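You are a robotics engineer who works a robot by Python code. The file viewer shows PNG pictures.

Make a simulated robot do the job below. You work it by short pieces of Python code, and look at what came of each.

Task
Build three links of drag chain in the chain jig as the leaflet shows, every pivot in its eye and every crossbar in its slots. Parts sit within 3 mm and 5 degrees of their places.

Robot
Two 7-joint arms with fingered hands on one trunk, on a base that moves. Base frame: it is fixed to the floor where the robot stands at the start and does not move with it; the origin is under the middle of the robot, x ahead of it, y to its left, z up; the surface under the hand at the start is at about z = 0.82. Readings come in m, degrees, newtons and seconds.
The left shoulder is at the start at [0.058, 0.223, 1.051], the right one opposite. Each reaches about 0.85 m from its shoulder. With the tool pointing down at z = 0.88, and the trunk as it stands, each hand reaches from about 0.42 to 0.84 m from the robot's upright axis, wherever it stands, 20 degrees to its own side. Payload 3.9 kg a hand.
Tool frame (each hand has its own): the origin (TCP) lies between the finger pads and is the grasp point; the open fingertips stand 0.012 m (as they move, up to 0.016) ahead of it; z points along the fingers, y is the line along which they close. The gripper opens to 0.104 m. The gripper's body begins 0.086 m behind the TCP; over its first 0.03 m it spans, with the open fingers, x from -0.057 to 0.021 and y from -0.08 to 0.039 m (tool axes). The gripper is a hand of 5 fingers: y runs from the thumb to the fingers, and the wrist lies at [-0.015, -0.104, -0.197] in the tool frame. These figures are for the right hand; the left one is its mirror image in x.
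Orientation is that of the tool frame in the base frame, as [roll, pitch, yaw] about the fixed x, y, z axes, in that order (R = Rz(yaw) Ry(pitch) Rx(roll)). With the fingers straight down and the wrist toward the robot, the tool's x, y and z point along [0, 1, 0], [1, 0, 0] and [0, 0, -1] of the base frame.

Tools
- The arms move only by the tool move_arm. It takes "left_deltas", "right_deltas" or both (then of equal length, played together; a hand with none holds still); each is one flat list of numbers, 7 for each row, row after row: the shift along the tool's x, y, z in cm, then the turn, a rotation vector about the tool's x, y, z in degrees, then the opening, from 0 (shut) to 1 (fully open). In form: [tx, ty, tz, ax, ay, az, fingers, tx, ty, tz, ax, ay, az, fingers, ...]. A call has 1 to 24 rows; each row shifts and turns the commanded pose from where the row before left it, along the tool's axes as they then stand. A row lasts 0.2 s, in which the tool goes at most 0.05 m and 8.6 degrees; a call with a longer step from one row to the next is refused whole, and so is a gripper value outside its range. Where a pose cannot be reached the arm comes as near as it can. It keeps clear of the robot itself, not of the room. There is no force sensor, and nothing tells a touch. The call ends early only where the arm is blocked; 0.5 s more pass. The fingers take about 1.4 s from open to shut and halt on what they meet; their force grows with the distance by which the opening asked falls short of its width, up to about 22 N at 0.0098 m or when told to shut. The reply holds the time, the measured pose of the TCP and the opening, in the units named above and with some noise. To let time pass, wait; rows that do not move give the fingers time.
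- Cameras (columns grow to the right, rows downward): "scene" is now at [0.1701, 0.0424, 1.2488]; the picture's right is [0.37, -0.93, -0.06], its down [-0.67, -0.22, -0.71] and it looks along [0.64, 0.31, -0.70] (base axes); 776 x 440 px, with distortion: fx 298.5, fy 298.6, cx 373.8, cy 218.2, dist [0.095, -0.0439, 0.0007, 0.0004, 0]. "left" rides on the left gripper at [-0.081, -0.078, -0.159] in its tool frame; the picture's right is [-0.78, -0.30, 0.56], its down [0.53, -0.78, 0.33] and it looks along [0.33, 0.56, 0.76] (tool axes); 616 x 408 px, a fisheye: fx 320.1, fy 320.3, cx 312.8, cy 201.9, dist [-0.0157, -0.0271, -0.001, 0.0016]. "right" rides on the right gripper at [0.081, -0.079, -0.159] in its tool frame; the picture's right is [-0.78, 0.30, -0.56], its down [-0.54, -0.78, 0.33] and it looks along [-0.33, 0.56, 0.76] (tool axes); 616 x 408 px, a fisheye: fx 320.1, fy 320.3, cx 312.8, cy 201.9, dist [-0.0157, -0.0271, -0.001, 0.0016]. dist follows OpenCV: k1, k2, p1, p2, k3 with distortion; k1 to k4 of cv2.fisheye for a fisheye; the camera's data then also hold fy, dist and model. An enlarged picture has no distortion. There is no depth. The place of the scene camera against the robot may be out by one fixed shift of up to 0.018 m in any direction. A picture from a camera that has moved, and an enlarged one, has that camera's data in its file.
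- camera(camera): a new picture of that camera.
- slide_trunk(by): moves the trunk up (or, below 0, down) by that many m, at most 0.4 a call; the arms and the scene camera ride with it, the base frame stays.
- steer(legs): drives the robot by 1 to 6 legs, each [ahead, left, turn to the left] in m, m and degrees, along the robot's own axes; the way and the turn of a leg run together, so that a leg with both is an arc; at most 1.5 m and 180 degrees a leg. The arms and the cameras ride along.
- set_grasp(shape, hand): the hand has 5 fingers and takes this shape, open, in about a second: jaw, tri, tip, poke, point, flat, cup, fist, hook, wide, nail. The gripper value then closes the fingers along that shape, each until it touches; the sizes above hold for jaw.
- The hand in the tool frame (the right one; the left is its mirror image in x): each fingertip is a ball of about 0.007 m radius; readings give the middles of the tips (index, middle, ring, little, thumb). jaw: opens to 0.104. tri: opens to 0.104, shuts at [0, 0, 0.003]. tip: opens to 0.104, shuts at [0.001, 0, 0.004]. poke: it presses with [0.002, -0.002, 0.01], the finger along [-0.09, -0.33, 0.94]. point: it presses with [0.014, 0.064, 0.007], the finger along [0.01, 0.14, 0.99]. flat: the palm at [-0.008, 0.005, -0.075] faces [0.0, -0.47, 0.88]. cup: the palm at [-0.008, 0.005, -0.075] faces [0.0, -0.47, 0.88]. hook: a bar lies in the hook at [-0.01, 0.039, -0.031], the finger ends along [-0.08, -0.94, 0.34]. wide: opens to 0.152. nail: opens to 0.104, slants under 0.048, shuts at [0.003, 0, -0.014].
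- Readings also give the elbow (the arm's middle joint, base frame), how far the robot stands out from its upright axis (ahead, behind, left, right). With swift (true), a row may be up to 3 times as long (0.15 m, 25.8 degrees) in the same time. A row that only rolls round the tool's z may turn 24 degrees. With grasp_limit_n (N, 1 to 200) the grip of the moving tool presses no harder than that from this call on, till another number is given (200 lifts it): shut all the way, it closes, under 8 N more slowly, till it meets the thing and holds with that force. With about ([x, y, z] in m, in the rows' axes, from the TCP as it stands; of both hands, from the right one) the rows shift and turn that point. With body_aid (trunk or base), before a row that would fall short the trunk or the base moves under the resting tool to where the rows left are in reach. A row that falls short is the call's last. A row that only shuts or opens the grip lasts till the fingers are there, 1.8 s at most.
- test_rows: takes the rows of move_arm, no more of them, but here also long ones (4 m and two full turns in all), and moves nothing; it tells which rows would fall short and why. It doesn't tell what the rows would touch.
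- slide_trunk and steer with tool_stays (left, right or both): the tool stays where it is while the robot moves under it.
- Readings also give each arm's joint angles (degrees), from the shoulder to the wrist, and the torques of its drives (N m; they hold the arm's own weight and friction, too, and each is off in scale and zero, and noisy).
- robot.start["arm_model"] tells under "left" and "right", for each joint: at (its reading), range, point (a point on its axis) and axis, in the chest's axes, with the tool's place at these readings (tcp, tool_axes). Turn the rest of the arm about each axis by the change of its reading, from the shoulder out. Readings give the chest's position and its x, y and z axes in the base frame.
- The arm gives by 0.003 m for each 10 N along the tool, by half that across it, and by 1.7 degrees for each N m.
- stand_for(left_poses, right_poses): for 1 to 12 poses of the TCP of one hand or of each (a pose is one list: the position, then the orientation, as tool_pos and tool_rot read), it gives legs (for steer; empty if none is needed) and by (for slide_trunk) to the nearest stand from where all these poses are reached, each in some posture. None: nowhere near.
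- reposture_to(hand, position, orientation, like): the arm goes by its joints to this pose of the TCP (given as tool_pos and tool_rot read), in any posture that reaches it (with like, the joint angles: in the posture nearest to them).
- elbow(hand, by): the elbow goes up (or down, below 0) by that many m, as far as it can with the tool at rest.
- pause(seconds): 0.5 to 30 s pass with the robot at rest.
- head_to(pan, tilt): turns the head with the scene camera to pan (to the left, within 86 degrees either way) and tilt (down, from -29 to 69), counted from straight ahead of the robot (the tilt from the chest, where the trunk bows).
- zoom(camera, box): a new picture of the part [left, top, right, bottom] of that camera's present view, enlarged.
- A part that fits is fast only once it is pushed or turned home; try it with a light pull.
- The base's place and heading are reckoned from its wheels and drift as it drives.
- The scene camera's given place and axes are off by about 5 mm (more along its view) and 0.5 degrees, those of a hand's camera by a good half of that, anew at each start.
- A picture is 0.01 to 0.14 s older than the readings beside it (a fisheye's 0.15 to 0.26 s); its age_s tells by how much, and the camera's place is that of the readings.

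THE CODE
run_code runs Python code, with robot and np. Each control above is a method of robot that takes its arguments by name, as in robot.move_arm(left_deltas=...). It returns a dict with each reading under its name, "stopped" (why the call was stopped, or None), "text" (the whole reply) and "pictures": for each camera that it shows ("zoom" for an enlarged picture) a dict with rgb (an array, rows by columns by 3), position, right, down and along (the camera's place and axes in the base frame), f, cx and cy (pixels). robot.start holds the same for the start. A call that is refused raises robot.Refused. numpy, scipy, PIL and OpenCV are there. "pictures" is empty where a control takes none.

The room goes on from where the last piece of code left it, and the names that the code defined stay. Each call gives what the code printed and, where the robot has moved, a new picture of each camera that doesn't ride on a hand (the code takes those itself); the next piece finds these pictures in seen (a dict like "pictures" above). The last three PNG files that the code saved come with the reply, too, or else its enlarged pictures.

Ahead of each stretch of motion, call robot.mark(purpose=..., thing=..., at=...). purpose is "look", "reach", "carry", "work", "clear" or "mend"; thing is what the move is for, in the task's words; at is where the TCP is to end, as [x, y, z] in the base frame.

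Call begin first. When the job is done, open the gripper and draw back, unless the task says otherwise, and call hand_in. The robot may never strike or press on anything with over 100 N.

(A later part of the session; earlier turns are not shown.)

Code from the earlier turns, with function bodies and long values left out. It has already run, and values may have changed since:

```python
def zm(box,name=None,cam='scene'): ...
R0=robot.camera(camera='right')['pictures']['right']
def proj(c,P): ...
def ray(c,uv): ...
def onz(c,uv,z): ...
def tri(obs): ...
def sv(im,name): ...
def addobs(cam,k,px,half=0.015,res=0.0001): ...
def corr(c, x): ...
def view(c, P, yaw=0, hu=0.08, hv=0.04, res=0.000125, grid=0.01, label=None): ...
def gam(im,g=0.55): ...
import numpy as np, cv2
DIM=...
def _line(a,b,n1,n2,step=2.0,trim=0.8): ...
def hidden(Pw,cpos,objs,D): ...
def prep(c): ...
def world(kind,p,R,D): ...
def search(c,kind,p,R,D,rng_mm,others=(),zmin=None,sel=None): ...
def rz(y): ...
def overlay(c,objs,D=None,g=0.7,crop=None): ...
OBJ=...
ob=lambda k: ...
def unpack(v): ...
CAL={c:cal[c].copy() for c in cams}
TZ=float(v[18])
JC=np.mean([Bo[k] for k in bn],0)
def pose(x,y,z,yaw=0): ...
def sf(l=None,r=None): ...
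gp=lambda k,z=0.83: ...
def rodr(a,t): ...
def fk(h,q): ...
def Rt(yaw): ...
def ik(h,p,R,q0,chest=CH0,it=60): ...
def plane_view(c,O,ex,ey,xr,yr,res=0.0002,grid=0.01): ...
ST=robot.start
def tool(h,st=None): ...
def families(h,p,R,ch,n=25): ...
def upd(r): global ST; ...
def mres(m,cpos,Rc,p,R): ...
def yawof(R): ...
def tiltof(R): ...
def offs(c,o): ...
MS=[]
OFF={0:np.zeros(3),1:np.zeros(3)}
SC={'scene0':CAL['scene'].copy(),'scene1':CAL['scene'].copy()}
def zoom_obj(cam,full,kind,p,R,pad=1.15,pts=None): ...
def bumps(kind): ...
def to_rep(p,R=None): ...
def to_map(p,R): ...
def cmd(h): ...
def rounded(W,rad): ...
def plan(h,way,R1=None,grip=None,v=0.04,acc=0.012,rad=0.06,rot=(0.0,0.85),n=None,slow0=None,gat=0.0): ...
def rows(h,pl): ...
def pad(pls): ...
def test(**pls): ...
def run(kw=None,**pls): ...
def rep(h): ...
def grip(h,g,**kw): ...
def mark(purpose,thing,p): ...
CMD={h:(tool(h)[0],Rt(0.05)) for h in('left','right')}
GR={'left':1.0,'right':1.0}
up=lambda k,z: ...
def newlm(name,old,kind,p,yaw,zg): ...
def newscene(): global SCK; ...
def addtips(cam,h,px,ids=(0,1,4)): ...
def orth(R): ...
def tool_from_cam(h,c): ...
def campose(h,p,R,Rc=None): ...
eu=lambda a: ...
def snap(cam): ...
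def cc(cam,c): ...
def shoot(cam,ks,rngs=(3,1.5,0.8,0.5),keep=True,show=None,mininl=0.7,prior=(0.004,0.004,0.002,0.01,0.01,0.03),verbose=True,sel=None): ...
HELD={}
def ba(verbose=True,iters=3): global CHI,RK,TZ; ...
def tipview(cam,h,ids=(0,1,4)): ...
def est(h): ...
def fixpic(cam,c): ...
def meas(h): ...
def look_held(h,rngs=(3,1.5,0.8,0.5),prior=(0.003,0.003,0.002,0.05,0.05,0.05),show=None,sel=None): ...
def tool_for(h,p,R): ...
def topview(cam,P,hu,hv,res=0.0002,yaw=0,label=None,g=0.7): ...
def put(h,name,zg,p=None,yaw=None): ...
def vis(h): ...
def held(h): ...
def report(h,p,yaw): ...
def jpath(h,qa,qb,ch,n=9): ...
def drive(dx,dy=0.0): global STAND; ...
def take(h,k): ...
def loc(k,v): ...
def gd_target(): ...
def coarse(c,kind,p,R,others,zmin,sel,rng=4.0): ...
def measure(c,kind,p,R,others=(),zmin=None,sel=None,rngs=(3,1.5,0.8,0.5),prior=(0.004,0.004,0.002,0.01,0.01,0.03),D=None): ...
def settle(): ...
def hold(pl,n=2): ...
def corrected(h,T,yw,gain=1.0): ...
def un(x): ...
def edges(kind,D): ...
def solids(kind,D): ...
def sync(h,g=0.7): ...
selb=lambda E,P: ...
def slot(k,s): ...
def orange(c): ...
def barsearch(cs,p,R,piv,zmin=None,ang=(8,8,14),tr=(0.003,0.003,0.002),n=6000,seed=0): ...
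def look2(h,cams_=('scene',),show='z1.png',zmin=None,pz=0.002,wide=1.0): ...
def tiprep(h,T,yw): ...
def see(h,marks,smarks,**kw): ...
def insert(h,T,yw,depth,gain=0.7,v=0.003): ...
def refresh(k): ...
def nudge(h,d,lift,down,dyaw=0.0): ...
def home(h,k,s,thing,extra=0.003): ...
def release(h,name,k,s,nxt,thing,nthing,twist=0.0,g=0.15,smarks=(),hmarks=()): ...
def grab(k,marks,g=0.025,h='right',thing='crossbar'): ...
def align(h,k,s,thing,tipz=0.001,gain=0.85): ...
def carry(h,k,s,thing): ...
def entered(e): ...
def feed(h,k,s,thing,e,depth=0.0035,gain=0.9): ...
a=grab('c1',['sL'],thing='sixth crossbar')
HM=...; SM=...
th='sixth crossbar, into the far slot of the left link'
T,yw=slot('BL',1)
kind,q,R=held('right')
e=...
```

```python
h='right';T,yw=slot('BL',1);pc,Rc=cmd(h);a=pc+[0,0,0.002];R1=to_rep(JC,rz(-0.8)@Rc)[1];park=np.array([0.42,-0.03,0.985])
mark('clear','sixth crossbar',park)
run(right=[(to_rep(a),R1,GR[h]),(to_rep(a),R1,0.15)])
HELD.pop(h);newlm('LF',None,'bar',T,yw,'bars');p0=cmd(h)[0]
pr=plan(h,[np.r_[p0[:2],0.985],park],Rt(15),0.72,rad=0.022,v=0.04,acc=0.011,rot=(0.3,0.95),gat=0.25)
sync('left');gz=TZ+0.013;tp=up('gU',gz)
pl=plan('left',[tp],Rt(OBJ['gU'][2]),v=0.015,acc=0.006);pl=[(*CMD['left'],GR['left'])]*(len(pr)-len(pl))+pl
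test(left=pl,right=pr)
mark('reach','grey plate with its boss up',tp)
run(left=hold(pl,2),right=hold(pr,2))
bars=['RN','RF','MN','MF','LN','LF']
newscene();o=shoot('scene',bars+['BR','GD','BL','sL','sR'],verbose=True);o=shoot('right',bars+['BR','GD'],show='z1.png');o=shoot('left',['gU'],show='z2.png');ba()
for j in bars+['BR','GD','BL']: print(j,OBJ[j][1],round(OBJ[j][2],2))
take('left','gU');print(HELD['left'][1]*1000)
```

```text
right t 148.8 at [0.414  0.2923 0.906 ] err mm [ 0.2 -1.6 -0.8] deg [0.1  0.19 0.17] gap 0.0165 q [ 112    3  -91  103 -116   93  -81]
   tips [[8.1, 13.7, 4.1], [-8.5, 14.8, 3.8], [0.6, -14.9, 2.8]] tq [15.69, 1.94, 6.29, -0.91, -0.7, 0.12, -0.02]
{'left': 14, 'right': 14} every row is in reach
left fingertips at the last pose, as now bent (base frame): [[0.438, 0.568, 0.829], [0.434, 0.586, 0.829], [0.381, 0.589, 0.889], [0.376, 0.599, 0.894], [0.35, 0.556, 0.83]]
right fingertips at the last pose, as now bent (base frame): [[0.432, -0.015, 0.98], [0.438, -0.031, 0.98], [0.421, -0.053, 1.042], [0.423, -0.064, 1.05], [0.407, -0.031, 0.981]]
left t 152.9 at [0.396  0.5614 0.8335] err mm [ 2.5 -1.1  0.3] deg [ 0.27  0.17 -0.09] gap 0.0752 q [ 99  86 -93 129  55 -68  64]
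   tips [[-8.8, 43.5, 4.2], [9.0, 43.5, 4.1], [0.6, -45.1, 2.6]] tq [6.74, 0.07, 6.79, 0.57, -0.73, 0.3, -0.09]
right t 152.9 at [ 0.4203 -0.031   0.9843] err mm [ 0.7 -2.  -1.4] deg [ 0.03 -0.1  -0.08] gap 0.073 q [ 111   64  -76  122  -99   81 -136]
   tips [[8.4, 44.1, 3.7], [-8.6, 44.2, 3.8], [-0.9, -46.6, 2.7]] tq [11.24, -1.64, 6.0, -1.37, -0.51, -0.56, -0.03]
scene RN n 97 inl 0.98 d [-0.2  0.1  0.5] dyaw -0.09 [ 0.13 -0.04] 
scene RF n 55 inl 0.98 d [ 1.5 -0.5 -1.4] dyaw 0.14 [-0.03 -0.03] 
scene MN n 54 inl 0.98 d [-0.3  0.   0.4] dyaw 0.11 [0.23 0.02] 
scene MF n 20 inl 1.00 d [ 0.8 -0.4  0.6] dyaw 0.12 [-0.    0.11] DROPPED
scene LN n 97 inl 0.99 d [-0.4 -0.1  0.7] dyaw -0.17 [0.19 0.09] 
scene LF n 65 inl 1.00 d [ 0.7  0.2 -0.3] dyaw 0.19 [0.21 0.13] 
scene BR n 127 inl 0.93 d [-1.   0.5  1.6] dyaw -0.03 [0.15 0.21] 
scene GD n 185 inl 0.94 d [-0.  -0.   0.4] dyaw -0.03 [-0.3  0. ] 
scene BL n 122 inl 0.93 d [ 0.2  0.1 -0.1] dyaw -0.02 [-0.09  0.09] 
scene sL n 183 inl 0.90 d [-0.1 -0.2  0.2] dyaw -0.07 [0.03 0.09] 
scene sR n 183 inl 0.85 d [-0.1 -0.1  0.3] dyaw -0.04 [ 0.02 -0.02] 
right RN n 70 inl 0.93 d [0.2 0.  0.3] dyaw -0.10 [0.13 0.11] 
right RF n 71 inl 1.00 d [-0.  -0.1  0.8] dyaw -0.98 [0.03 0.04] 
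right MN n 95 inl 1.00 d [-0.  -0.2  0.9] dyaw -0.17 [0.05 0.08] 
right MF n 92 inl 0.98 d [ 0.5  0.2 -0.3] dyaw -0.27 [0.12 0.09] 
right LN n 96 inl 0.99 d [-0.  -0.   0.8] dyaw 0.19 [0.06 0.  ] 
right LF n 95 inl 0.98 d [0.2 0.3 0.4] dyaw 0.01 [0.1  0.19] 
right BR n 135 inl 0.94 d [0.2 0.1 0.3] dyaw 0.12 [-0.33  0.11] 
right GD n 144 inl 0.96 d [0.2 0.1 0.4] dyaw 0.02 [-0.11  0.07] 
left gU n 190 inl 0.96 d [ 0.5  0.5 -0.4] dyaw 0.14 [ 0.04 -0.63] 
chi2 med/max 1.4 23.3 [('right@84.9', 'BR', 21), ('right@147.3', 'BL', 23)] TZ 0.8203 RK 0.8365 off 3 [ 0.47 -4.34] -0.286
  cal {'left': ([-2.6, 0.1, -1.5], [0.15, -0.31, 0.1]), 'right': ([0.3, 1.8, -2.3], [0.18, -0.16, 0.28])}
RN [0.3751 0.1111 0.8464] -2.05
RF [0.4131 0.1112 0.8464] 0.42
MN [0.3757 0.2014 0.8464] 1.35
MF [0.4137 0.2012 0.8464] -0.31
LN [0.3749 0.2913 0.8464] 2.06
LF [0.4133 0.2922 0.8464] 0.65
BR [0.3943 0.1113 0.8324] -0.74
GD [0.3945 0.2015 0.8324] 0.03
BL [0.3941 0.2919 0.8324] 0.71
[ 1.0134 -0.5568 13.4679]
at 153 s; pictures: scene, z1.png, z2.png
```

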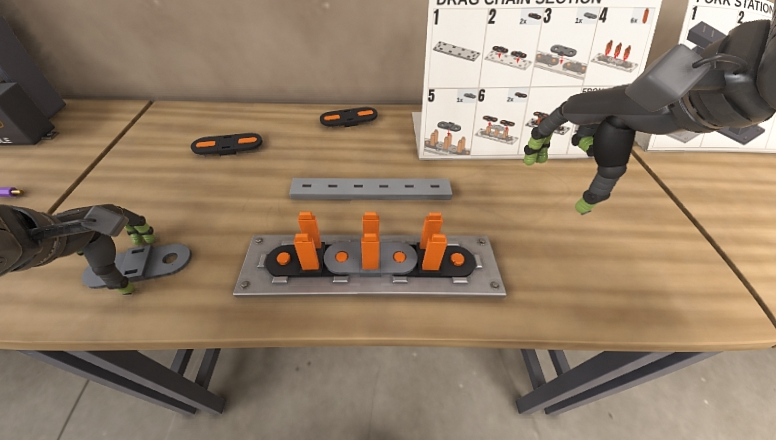

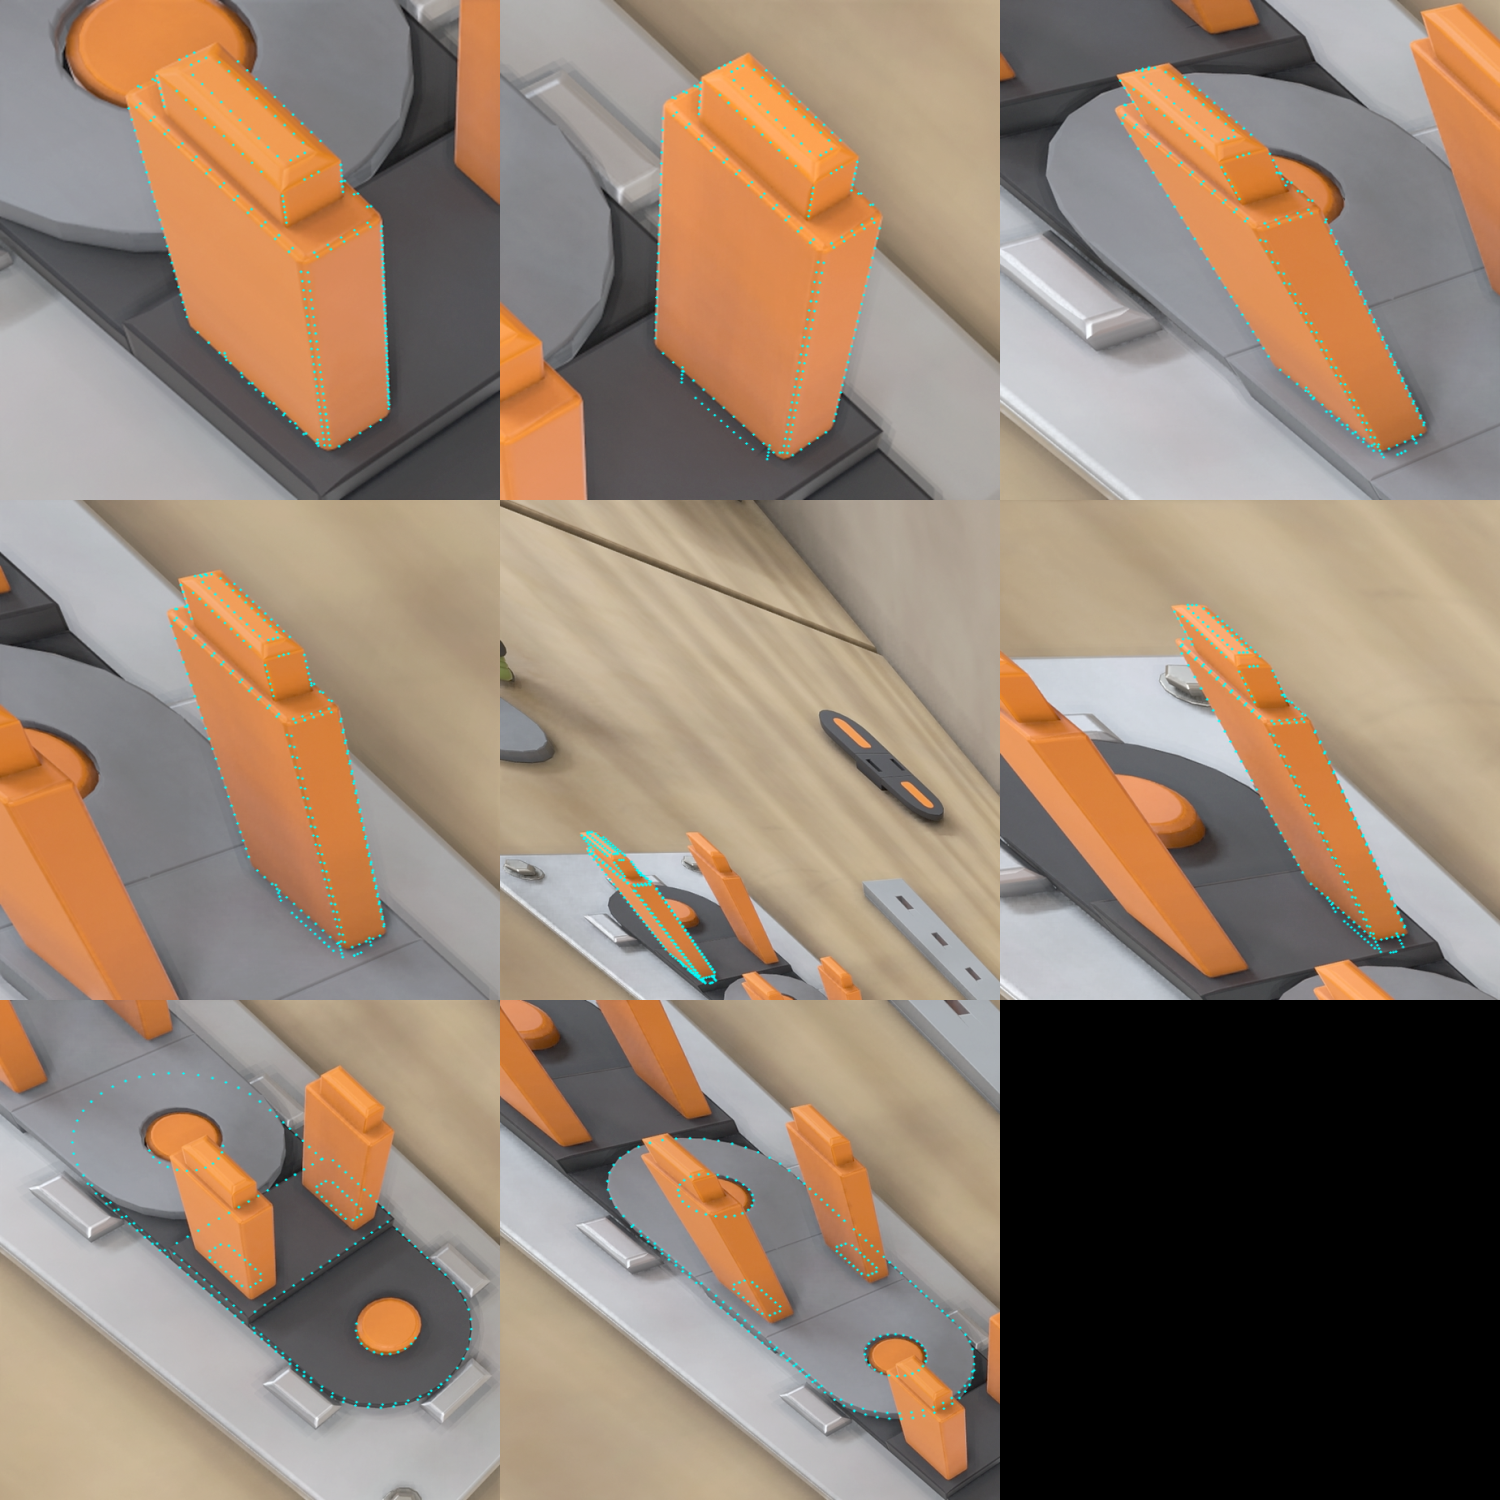

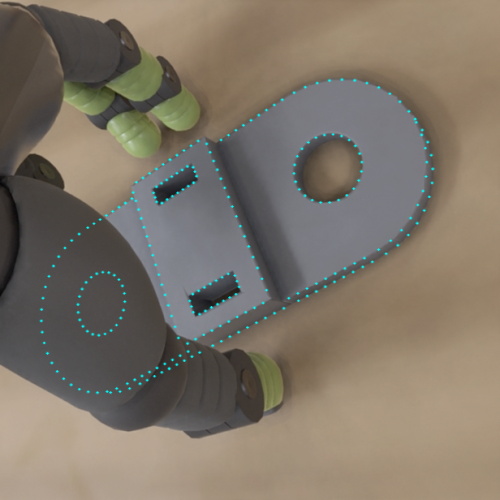

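```python
def top_target(n,f):
    a=OBJ[n][1];b=OBJ[f][1];d=b-a;y=np.degrees(np.arctan2(d[1],d[0]));yb=(OBJ[n][2]+OBJ[f][2])/2
    return (a+b)/2+[0,0,2*DIM['bl']/1000],float(0.7*y+0.3*yb)
r=grip('left',0.48);a=look_held('left')
T,yw=top_target('MN','MF');print(T,yw)
tp,tR=tool_for('left',T+[0,0,0.0165],rz(yw));tR=Rt(yw-0.3);p0=cmd('left')[0]
pl=plan('left',[np.r_[p0[:2],0.975],np.r_[tp[:2],0.975],tp],tR,rad=[0.06,0.02],v=0.035,acc=0.009,rot=(0.1,0.8));test(left=pl)
mark('carry','grey plate with its boss up, onto the middle crossbars',tp)
r=run(left=hold(pl,2))
HM=['RN','RF','BR','GD','MN'];SM=['RN','LN','MN','BR','BL','GD']
newscene();shoot('scene',SM,verbose=False);shoot('left',HM,show='z2.png');ba()
look2('left',cams_=('right','scene'));e=report('left',*top_target('MN','MF'))
```

```text
left t 154.4 at [0.3957 0.5619 0.8329] err mm [ 2.  -0.1 -0.9] deg [ 0.27  0.17 -0.09] gap 0.051 q [ 99  85 -93 128  55 -68  63]
   tips [[-8.4, 32.3, 3.7], [9.2, 32.6, 4.2], [-0.5, -33.3, 2.2]] tq [7.42, -0.55, 6.92, 0.53, -0.71, 0.26, -0.03]
left held gu n 177 inl 0.86 in tool mm [ 0.51  0.65 13.09] rot (base axes at yaw 0) [-0.03 -0.25 -0.14]
[0.3947 0.2013 0.9158] -0.0001806431008473941
{'left': 18} every row is in reach
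left fingertips at the last pose, as now bent (base frame): [[0.426, 0.196, 0.94], [0.427, 0.214, 0.94], [0.387, 0.23, 1.005], [0.387, 0.241, 1.011], [0.36, 0.205, 0.941]]
left t 159.6 at [0.3945 0.2005 0.9448] err mm [ 0.8 -0.5 -1.3] deg [ 0.1  -0.1  -0.19] gap 0.0518 q [111  21 -83 119  68 -99  94]
   tips [[-8.3, 32.9, 3.5], [7.3, 32.2, 4.1], [-1.2, -34.2, 3.3]] tq [14.35, -0.03, 6.96, -0.94, -0.92, -0.06, -0.05]
scene MN n 22 inl 0.91 d [ 0.1  0.2 -0.1] dyaw -0.15 [ 0.01 -0.05] DROPPED
left RN n 63 inl 0.90 d [0.  1.6 0.3] dyaw -0.11 [ 0.03 -0.16] 
left RF n 63 inl 0.97 d [0.  1.4 0.3] dyaw -0.32 [-0.14 -0.07] 
left BR n 122 inl 0.84 d [0.3 1.4 0. ] dyaw -0.03 [0.18 0.23] 
left GD n 92 inl 0.91 d [ 0.4  1.5 -0.4] dyaw -0.08 [-0.2   0.01] 
left MN n 33 inl 1.00 d [0.1 1.6 0.3] dyaw -0.25 [-0.02  0.03] DROPPED
chi2 med/max 1.4 23.6 [('right@84.9', 'BR', 21), ('right@147.3', 'BL', 24)] TZ 0.8204 RK 0.8365 off 3 [ 0.47 -4.42] -0.282
  cal {'left': ([-2.5, 0.1, -1.5], [0.15, -0.31, 0.1]), 'right': ([0.3, 1.7, -2.3], [0.17, -0.16, 0.28])}
left held [(174, 0.9), (216, 0.95), (197, 0.8)] chi 43.3 in tool mm [ 0.37 -0.43 12.54] rot [1.07 0.21 0.39]
held - target mm [-0.81 -1.68 16.32] dyaw -0.01 tilt [ 0.15 -1.12] | vis-cmd [ 0.2 -1.5 -0.7]
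at 160 s; pictures: scene, z2.png
```

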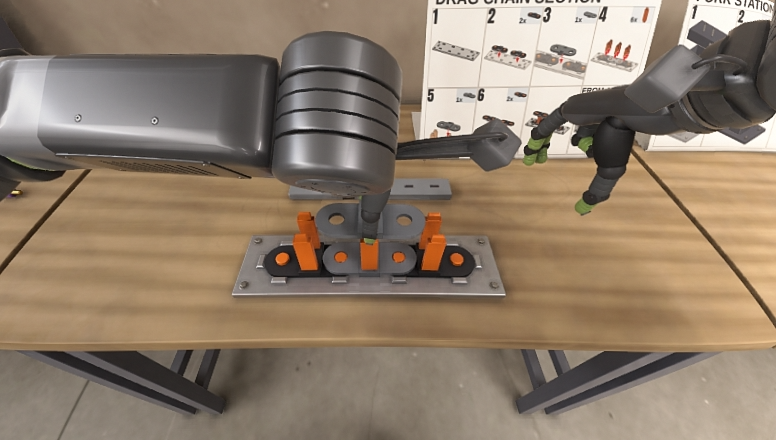

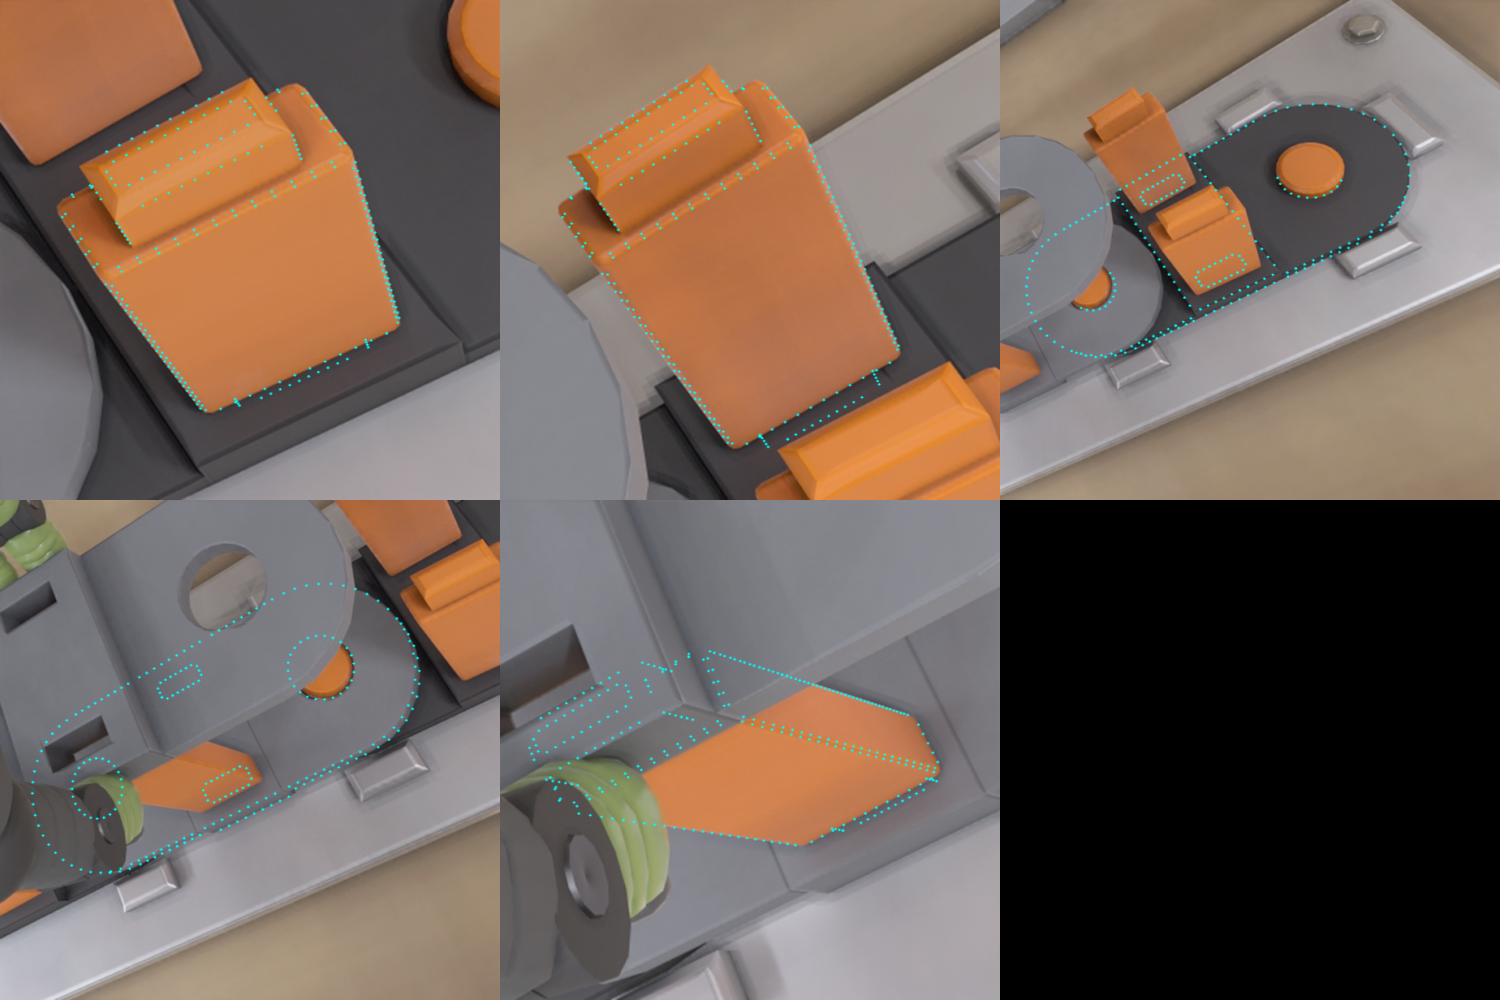

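```python
def see3(h,HM,SM,OM,**kw):
    o='right' if h=='left' else 'left'
    newscene();shoot('scene',SM,verbose=False);shoot(h,HM,verbose=False)
    if OM: shoot(o,OM,verbose=False)
    ba(False,2);look2(h,cams_=((o,) if OM else ())+('scene',),**kw)
HM=['RN','RF','BR','GD'];SM=['RN','LN','BR','BL','GD'];OM=['RN','RF','BR','MN','GD']
see3('left',HM,SM,OM,show='z1.png');e=report('left',*top_target('MN','MF'))
sav=list(HELD['left']);look2('left',cams_=(),show=None);e=report('left',*top_target('MN','MF'));HELD['left']=sav
```

```text
left held [(173, 0.88), (217, 0.94), (199, 0.81)] chi 5.5 in tool mm [ 0.47  0.   13.48] rot [ 0.96 -0.02  0.27]
held - target mm [-0.35 -1.58 15.32] dyaw -0.12 tilt [-0.08 -1.01] | vis-cmd [ 0.2 -1.5 -0.7]
left held [(170, 0.9)] chi 0.0 in tool mm [ 0.38 -0.09 13.16] rot [1.25 0.08 0.28]
held - target mm [-0.44 -1.67 15.63] dyaw -0.11 tilt [ 0.02 -1.31] | vis-cmd [ 0.2 -1.5 -0.7]
at 160 s; pictures: none, as the robot has not moved
```

```python
def palign(h,T,yw,z,thing,gain=0.8):
    kind,q,R=held(h);tp,tR=corrected(h,T+[0,0,z],yw,gain);a=tp.copy();a[2]+=0.6*(q[2]-T[2]-z);R1=to_rep(JC,tR)[1]
    mark('carry',thing,tp);return run(**{h:hold([(to_rep(a),R1,GR[h]),(to_rep(tp),R1,GR[h])],2)})
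th='grey plate with its boss up, onto the middle crossbars'
T,yw=top_target('MN','MF');r=palign('left',T,yw,0.0125,th)
see3('left',HM,SM,OM,show='z1.png');e=report('left',*top_target('MN','MF'))
sv(zm([330,215,410,280])['rgb'],'z2.png')
```

```text
left t 160.6 at [0.395  0.2025 0.9423] err mm [ 1.1  0.1 -0.7] deg [ 0.41 -0.06 -0.28] gap 0.0515 q [111  22 -83 119  67 -99  94]
   tips [[-8.3, 32.9, 3.5], [7.3, 32.2, 4.1], [-1.2, -34.2, 3.3]] tq [14.56, -0.52, 6.81, -1.12, -0.87, -0.16, -0.06]
left held [(172, 0.94), (217, 0.94), (199, 0.92)] chi 5.0 in tool mm [-0.13 -0.72 12.72] rot [0.77 0.29 0.07]
held - target mm [-0.6   0.86 13.41] dyaw -0.31 tilt [ 0.3  -0.39] | vis-cmd [ 0.3 -0.1 -0.6]
at 161 s; pictures: scene, z2.png
```

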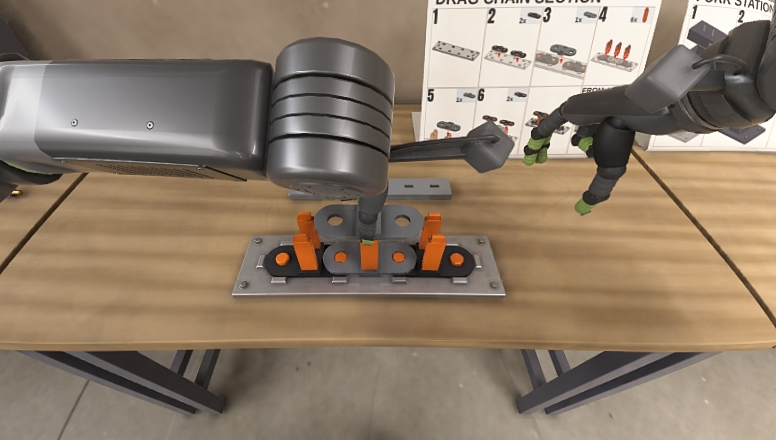

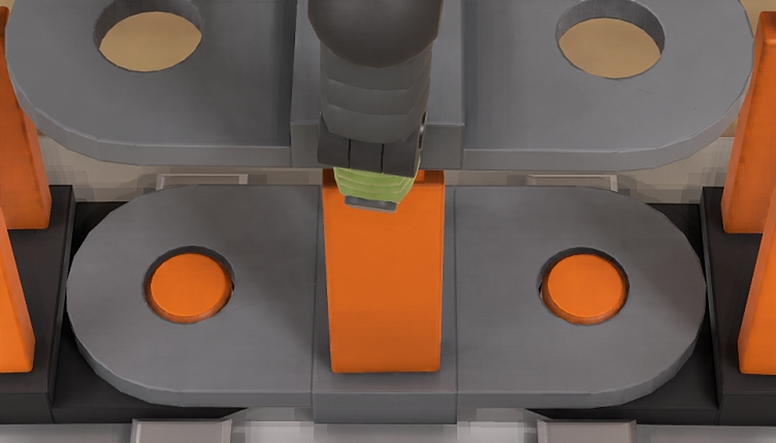

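```python
def pfeed(h,e,thing,to=0.008,gain=0.85,dyaw=0.0):
    pc,Rc=cmd(h);d=np.r_[-e[:2]*gain,0];dz=e[2]-to;R1=to_rep(JC,rz(dyaw)@Rc)[1];g=GR[h]
    pl=[(to_rep(pc+d+[0,0,-dz*f]),R1,g) for f in(0.15,0.5,0.8,1.0)];mark('work',thing,pc+d-[0,0,dz])
    return run(**{h:hold(pl,2)})
r=pfeed('left',e,th)
see3('left',HM,SM,OM,show='z1.png');e=report('left',*top_target('MN','MF'))
o=shoot('right',['MN','MF'],keep=False)
```

```text
left t 162.3 at [0.3953 0.2019 0.9369] err mm [ 0.7  0.3 -0.7] deg [ 0.41 -0.06 -0.28] gap 0.052 q [110  22 -83 119  66 -98  94]
   tips [[-8.3, 32.9, 3.5], [7.3, 32.2, 4.1], [-2.1, -33.8, 2.7]] tq [14.72, -0.28, 7.07, -1.21, -0.85, -0.14, -0.03]
left held [(174, 0.91), (218, 0.93), (201, 0.86)] chi 3.6 in tool mm [-0.31 -0.9  12.72] rot [ 0.85 -0.31  0.26]
held - target mm [-0.09 -0.02  7.8 ] dyaw -0.14 tilt [-0.28 -0.43] | vis-cmd [ 0.4 -0.1 -0.7]
right MN n 41 inl 1.00 d [-0.   0.1  0.1] dyaw -0.20 [0.14 0.11] 
right MF not seen
at 162 s; pictures: scene
```

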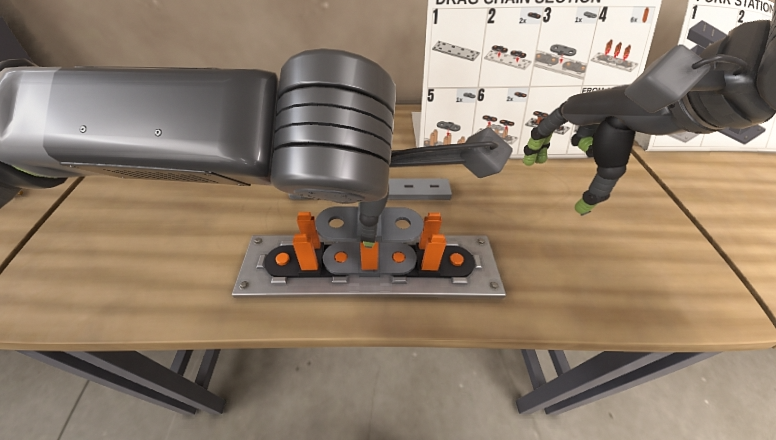

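```python
pc,Rc=cmd('left');tp=pc+[0,0,-e[2]-0.003];mark('work',th,tp)
r=run(left=hold(plan('left',[tp],n=4),2))
see3('left',HM,SM,OM,show='z1.png');e=report('left',*top_target('MN','MF'))
z=zoom_obj('left',snap('left'),*held('left'),pad=1.0);sv(gam(z['rgb'],0.8),'z2.png')
```

```text
left t 163.7 at [0.3953 0.2009 0.9273] err mm [ 0.6 -1.7  1.8] deg [ 0.21 -0.16 -0.18] gap 0.0521 q [109  22 -84 120  65 -98  95]
   tips [[-8.6, 31.7, 3.7], [9.2, 31.4, 3.1], [-0.2, -35.3, 2.8]] tq [12.11, -0.45, 4.73, -0.83, -0.29, -0.15, -0.09]
right MN n 33 inl 1.00 d [0.  1.1 0. ] dyaw -0.36 [0.18 0.04] DROPPED
left held [(173, 0.91), (216, 0.93), (213, 0.84)] chi 2.6 in tool mm [ 0.06 -0.95 11.33] rot [0.45 0.27 0.24]
held - target mm [0.09 0.26 0.74] dyaw -0.11 tilt [0.13 0.06] | vis-cmd [ 0.6 -0.2  1.6]
at 164 s; pictures: scene, z2.png
```

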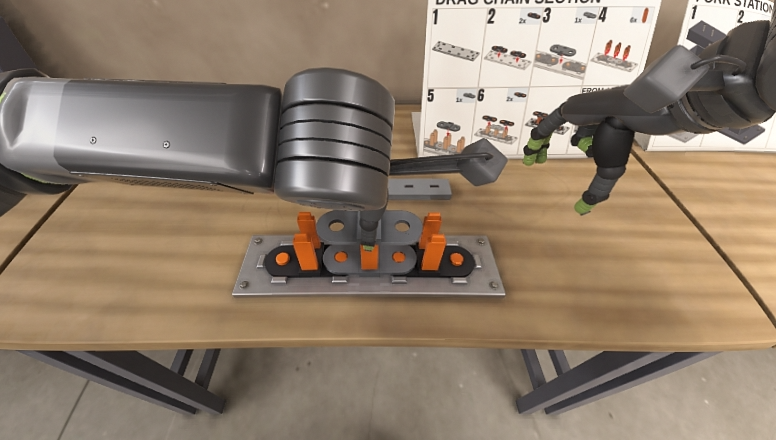

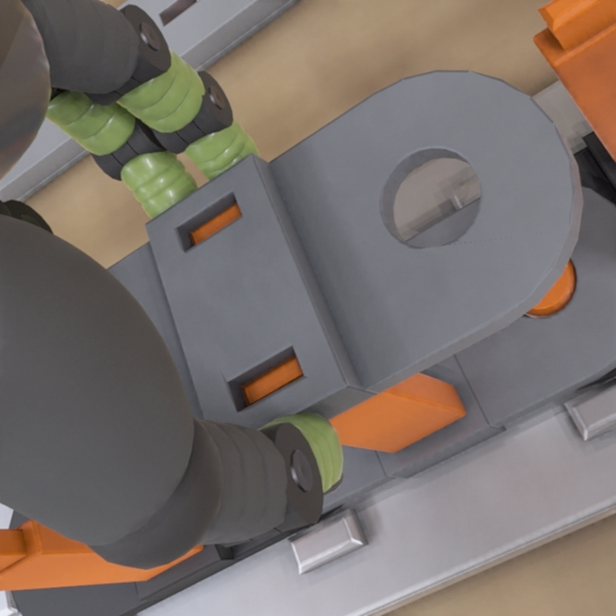

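```python
pc,Rc=cmd('left');a=pc+[0,0,0.002];mark('clear','grey plate on the middle crossbars',[0.51,0.52,0.96])
run(left=[(to_rep(a),CMD['left'][1],GR['left']),(to_rep(a),CMD['left'][1],0.70)])
put('left','GU','top')
cs=cc('scene',snap('scene'))
def onplane(c,uv,p0,n): d=ray(c,uv)[0];return c['position']+d*((np.array(p0)-c['position'])@n)/(d@n)
sc2=offs(corr(robot.start['pictures']['scene'],SC['scene0']),OFF[0]);r0=offs(corr(R0,CAL['right']),OFF[0])
print('leaflet corners',tri([(sc2,[776,50]),(r0,[520,177])]),onz(cs,[[421,159],[620,159]],TZ))
print('top left',onplane(r0,[379,14],[0,0.098,0],np.array([0,1.,0])))
ch=(np.array(ST['chest position'])+[0.17,0,0],np.array(ST['chest axes']).T)
for p in(up('sR',0.834),up('sR',0.90),[0.79,0.26,0.965]):
    q,e_,m,el=ik('right',to_rep(p),Rt(15),ST['right_joint angles'],ch);pts=fk('right',q)[2];print(q.round(),round(e_,4),round(m),'elbow',el.round(2),'wrist',(ch[0]+ch[1]@pts[5]).round(2))
p0=cmd('left')[0]
pl=plan('left',[np.r_[p0[:2],0.985],[0.43,0.36,0.985],[0.52,0.52,0.95]],Rt(OBJ['sL'][2]),0.72,rad=[0.02,0.08],rot=(0.3,1),gat=0.2)
pr=plan('right',[[0.60,0.24,0.975]],Rt(OBJ['sR'][2]),0.70,v=0.035,acc=0.009);pr=[(*CMD['right'],GR['right'])]*3+pr
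test(left=pl,right=pr)
```

```text
left t 165.4 at [0.3952 0.2017 0.9274] err mm [ 0.3 -0.2 -2.1] deg [ 0.51 -0.06 -0.18] gap 0.0742 q [109  22 -84 120  65 -98  95]
   tips [[-8.4, 43.8, 4.0], [9.3, 43.3, 3.5], [0.2, -45.0, 3.0]] tq [14.57, -0.67, 6.74, -1.08, -0.82, -0.16, 0.0]
leaflet corners (array([ 0.7513, -0.2586,  1.1059]), [3.29, 3.29]) [[ 0.6678  0.0912  0.8204]
 [ 0.6632 -0.3263  0.8204]]
top left [0.7999 0.098  1.0917]
[ 101.   -3.  -98.   45. -107.   56. -139.] 0.0 20 elbow [0.51 0.01 1.05] wrist [0.72 0.22 1.03]
[ 107.   -4.  -95.   44. -103.   61. -142.] 0.0 19 elbow [0.51 0.01 1.09] wrist [0.72 0.22 1.1 ]
[ 114.   -0.  -93.   54. -102.   68. -137.] 0.0 23 elbow [ 0.5  -0.01  1.12] wrist [0.69 0.22 1.16]
{'left': 16, 'right': 16} every row is in reach
left fingertips at the last pose, as now bent (base frame): [[0.563, 0.525, 0.946], [0.559, 0.543, 0.946], [0.508, 0.548, 1.007], [0.504, 0.559, 1.012], [0.475, 0.516, 0.947]]
right fingertips at the last pose, as now bent (base frame): [[0.64, 0.264, 0.971], [0.644, 0.247, 0.971], [0.6, 0.218, 1.03], [0.601, 0.207, 1.037], [0.555, 0.232, 0.972]]
at 165 s; pictures: scene
```

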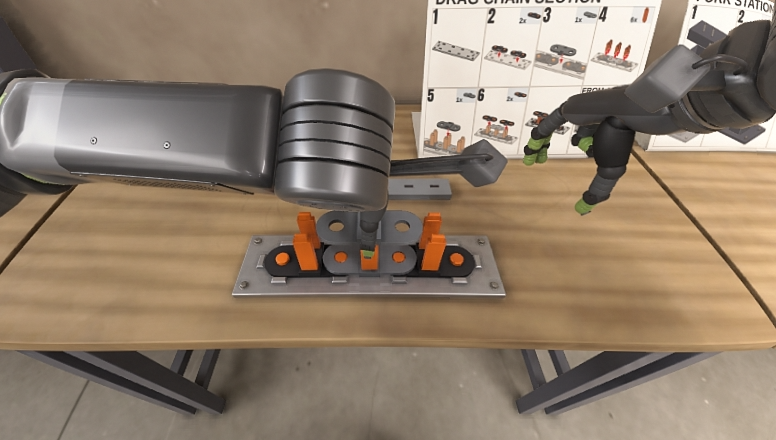

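```python
mark('reach','the two black plates with pivots down',[0.60,0.24,0.975])
run(left=hold(pl,1),right=hold(pr,1))
for k in('GD','BR','BL','MN','MF'): refresh(k)
newscene();o=shoot('scene',['GU','RN','RF','LN','LF','MN','BR','BL','GD'],show='z1.png');o=shoot('left',['sL','LF','LN','GU','BL']);o=shoot('right',['sR','sL']);ba()
for j in bars+['BR','GD','BL','GU']: print(j,OBJ[j][1],round(OBJ[j][2],2))
```

```text
left t 170.0 at [0.5201 0.5203 0.95  ] err mm [0.2 0.7 0. ] deg [ 0.18  0.14 -0.28] gap 0.0761 q [105  61 -79 103  66 -82  52]
   tips [[-9.2, 44.0, 4.3], [9.2, 43.1, 4.4], [-0.5, -45.8, 3.1]] tq [13.84, -1.8, 7.56, -0.17, -0.61, 0.33, -0.05]
right t 170.0 at [0.6    0.2396 0.9752] err mm [ 0.  -0.7  0.5] deg [-0.12  0.07  0.04] gap 0.072 q [ 110    7  -84   65 -109   74 -136]
   tips [[8.0, 43.5, 4.2], [-8.6, 44.2, 3.8], [0.3, -44.3, 3.1]] tq [19.55, 1.54, 5.97, -0.35, -0.46, -0.54, -0.02]
scene GU n 263 inl 0.83 d [ 0.9 -0.1 -0. ] dyaw -0.13 [ 0.01 -0.2 ] 
scene RN n 97 inl 0.97 d [-0.1  0.   0.4] dyaw 0.00 [ 0.04 -0.09] 
scene RF n 54 inl 0.85 d [-0.   0.  -0.1] dyaw 0.09 [ 0.08 -0.09] 
scene LN n 97 inl 0.98 d [-0.4 -0.2  0.7] dyaw -0.02 [0.22 0.  ] 
scene LF n 53 inl 0.98 d [ 0.1  0.  -0.2] dyaw 0.10 [0.22 0.01] 
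scene MN n 34 inl 1.00 d [ 0.2 -0.   0. ] dyaw -0.07 [-0.   -0.11] DROPPED
scene BR n 123 inl 0.89 d [-0.7  0.3  1.2] dyaw -0.05 [0.4  0.19] 
scene BL n 124 inl 0.90 d [ 0.3  0.2 -0.3] dyaw -0.00 [-0.14  0.09] 
scene GD n 156 inl 0.96 d [ 0.2 -0.  -0.1] dyaw 0.02 [-0.31 -0.03] 
left sL n 181 inl 0.99 d [-0.4 -0.8  1. ] dyaw -0.03 [0.11 0.05] 
right sR n 134 inl 0.96 d [-0.1  0.1 -0.7] dyaw -0.11 [0.09 0.1 ] 
right sL n 182 inl 0.99 d [-0.4  0.2 -0.5] dyaw -0.10 [0.2  0.21] 
chi2 med/max 1.4 24.3 [('right@84.9', 'BR~29', 22), ('right@147.3', 'BL~30', 24)] TZ 0.8204 RK 0.8366 off 3 [ 0.51 -4.42] -0.278
  cal {'left': ([-2.6, 0.1, -1.5], [0.15, -0.3, 0.1]), 'right': ([0.2, 1.8, -2.3], [0.17, -0.15, 0.29])}
RN [0.375  0.1111 0.8465] -2.09
RF [0.4129 0.1111 0.8465] 0.24
MN [0.3755 0.2014 0.8465] 1.3
MF [0.4136 0.2012 0.8465] -0.33
LN [0.3749 0.2912 0.8465] 2.02
LF [0.4132 0.2921 0.8465] 0.63
BR [0.3943 0.1114 0.8325] -0.74
GD [0.3946 0.2015 0.8325] 0.03
BL [0.3941 0.292  0.8325] 0.71
GU [0.395  0.2016 0.916 ] -0.34
at 170 s; pictures: scene, z1.png
```

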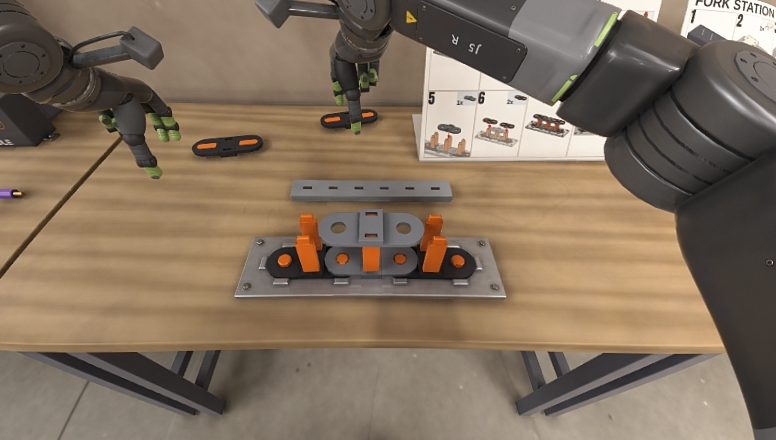

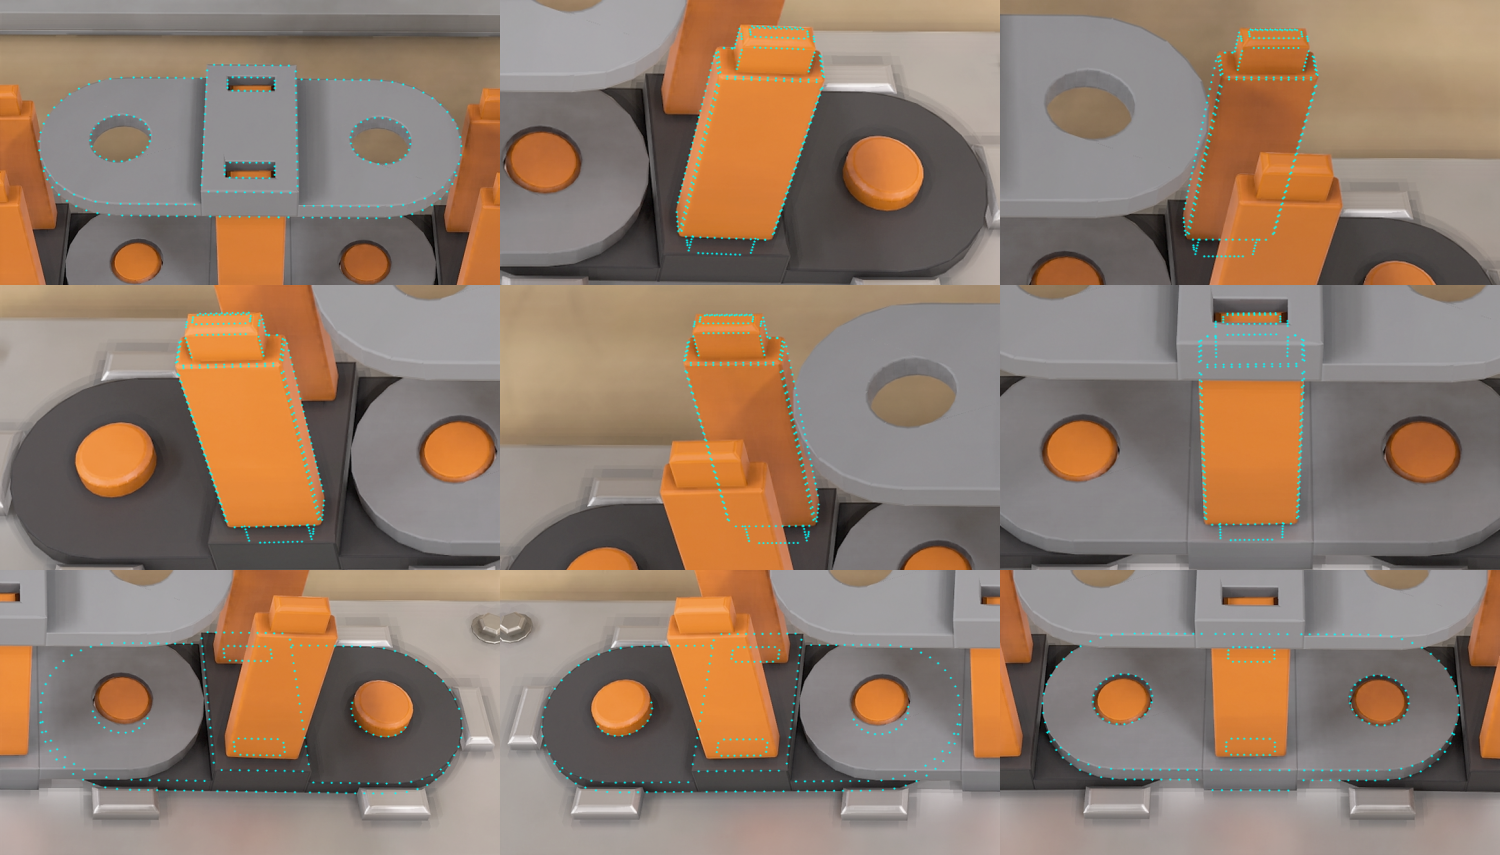

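```python
MS[:]=[m for m,c in zip(MS,CHI) if c<20]
sync('left');sync('right')
mark('reach','the two black plates with pivots down',[0.77,0.24,0.975])
drive(0.17);settle()
o=shoot('left',['sL','sR'],rngs=(5,),show='z1.png');o=shoot('right',['sR','sL'],rngs=(5,),show='z2.png');o=shoot('scene',['GU','BL','BR','LN','RN','LF','RF','sL','sR'],rngs=(5,));ba()
print(OBJ['sL'],OBJ['sR']);sync('left');sync('right')
gz=TZ+0.0130
pl=plan('left',[up('sL',0.89),up('sL',gz)],Rt(OBJ['sL'][2]),rad=0.04,v=0.03,acc=0.008)
pr=plan('right',[up('sR',0.89),up('sR',gz)],Rt(OBJ['sR'][2]),rad=0.04,v=0.03,acc=0.008);pl=plan('left',[up('sL',0.89),up('sL',gz)],Rt(OBJ['sL'][2]),rad=0.04,v=0.03,acc=0.008,n=len(pr))
test(left=pl,right=pr)
```

```text
base [-0.0497  0.1966  0.2   ] [0.1194 0.2028 0.2   ]
left t 172.3 at [0.6917 0.5208 0.9499] err mm [ 1.2 -2.8  0.2] deg [ 0.05 -0.   -0.1 ] gap 0.0761 q [105  61 -79 103  66 -82  52]
   tips [[-9.2, 44.0, 4.3], [9.2, 43.1, 4.4], [-0.5, -45.8, 3.1]] tq [13.09, -1.49, 7.24, -0.36, -0.68, 0.46, -0.06]
right t 172.3 at [0.7707 0.2383 0.9759] err mm [ 0.7 -3.3  0.2] deg [-0.04  0.04  0.  ] gap 0.072 q [ 110    7  -84   65 -109   74 -136]
   tips [[8.0, 43.5, 4.2], [-8.6, 44.2, 3.8], [0.3, -44.3, 3.1]] tq [19.84, 1.01, 5.76, -0.57, -0.51, -0.67, -0.1]
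left sL n 171 inl 0.91 d [1.8 1.7 0.1] dyaw 0.15 [-0.    0.05] 
left sR n 178 inl 0.99 d [ 2.9  2.  -0.3] dyaw 0.04 [-0.07 -0.1 ] 
right sR n 179 inl 0.97 d [1.3 0.9 0.2] dyaw -0.06 [0.4  0.21] 
right sL n 170 inl 0.91 d [1.2 0.7 0.3] dyaw 0.06 [-0.48  0.14] 
scene GU n 255 inl 0.85 d [ 1.   0.1 -0.7] dyaw 0.33 [ 0.04 -0.24] 
scene BL n 104 inl 0.97 d [ 0.8 -0.4  0.1] dyaw 0.27 [-0.29 -0.46] 
scene BR n 102 inl 0.98 d [ 1.2 -0.2 -0.3] dyaw 0.09 [-0.31  0.49] 
scene LN n 74 inl 0.99 d [ 0.7 -0.1  0.7] dyaw 0.14 [0.09 0.03] 
scene RN n 74 inl 0.96 d [1.1 0.3 0.8] dyaw -0.04 [ 0.1  -0.16] 
scene LF n 50 inl 1.00 d [ 0.9  0.5 -0.2] dyaw 0.45 [ 0.13 -0.22] 
scene RF n 50 inl 0.88 d [ 1.2 -0.1  0.4] dyaw 0.04 [0.08 0.05] 
scene sL n 184 inl 0.96 d [-0.1  0.5  0.6] dyaw 0.08 [0.01 0.05] 
scene sR n 183 inl 0.98 d [ 1.5  1.3 -0.4] dyaw 0.12 [ 0.01 -0.05] 
chi2 med/max 1.4 19.9 [] TZ 0.8204 RK 0.8365 off 4 [-1.53 -5.13] -0.386
  cal {'left': ([-2.6, 0.2, -1.6], [0.15, -0.3, 0.1]), 'right': ([0.2, 1.8, -2.3], [0.17, -0.15, 0.29])}
['bd', array([0.7028, 0.5216, 0.8204]), 11.597820212378911] ['bd', array([0.8215, 0.2593, 0.8204]), 15.165111525834131]
{'left': 9, 'right': 9} every row is in reach
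left fingertips at the last pose, as now bent (base frame): [[0.746, 0.529, 0.83], [0.743, 0.547, 0.83], [0.689, 0.552, 0.89], [0.686, 0.563, 0.896], [0.656, 0.519, 0.83]]
right fingertips at the last pose, as now bent (base frame): [[0.861, 0.286, 0.83], [0.866, 0.27, 0.83], [0.822, 0.241, 0.889], [0.824, 0.23, 0.896], [0.778, 0.255, 0.831]]
at 173 s; pictures: scene, z1.png, z2.png
```

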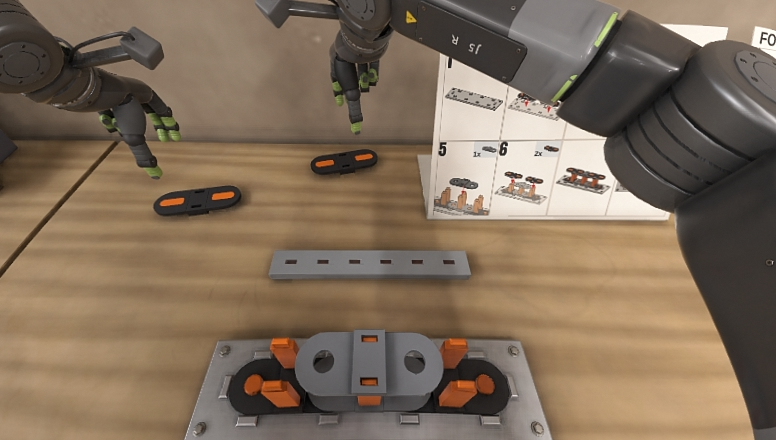

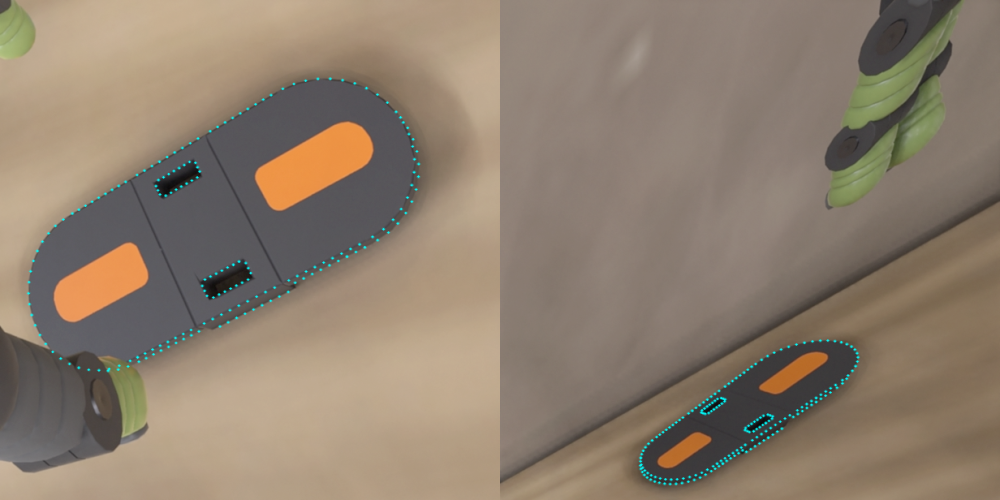

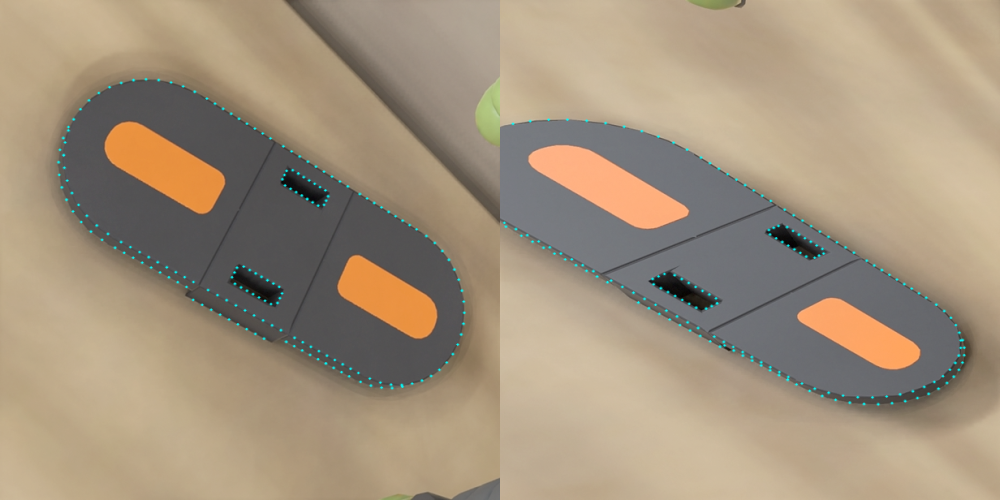

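```python
z=zoom_obj('right',snap('right'),*ob('sR'));sv(gam(view(cc('right',z),OBJ['sR'][1]+[0,0,DIM['H']/1000],OBJ['sR'][2],0.08,0.035,0.0001),0.8),'z3.png')
mark('reach','the two black plates with pivots down',up('sR',gz))
run(left=hold(pl,2),right=hold(pr,2))
o=shoot('left',['sL'],show='z1.png');o=shoot('right',['sR'],show='z2.png');ba(False)
take('left','sL');take('right','sR');print(HELD['left'][1]*1000,HELD['right'][1]*1000)
```

```text
left t 175.1 at [0.7022 0.5211 0.8331] err mm [-1.2 -1.1 -0.6] deg [0.1  0.02 0.02] gap 0.0761 q [ 93  61 -85 102  56 -69  59]
   tips [[-9.2, 44.0, 4.3], [9.2, 43.1, 4.4], [-0.5, -45.8, 3.1]] tq [13.48, -0.01, 7.8, 0.37, -0.65, 0.27, -0.03]
right t 175.1 at [0.8214 0.2589 0.8334] err mm [-0.2 -0.8 -0. ] deg [-0.12  0.07 -0.05] gap 0.072 q [  97   -2  -89   45 -114   58 -141]
   tips [[8.0, 43.5, 4.2], [-8.6, 44.2, 3.8], [0.3, -44.3, 3.1]] tq [20.8, 0.17, 4.62, 0.25, -0.38, -0.63, -0.04]
left sL n 134 inl 0.90 d [-0.4 -0.4 -0.4] dyaw 0.14 [ 0.42 -0.11] 
right sR n 134 inl 0.93 d [ 0.1 -1.1 -1. ] dyaw -0.17 [0.29 0.18] 
[-0.006   0.3593 13.1526] [-0.6291  0.0504 13.9208]
at 175 s; pictures: scene, z3.png, z1.png, z2.png
```

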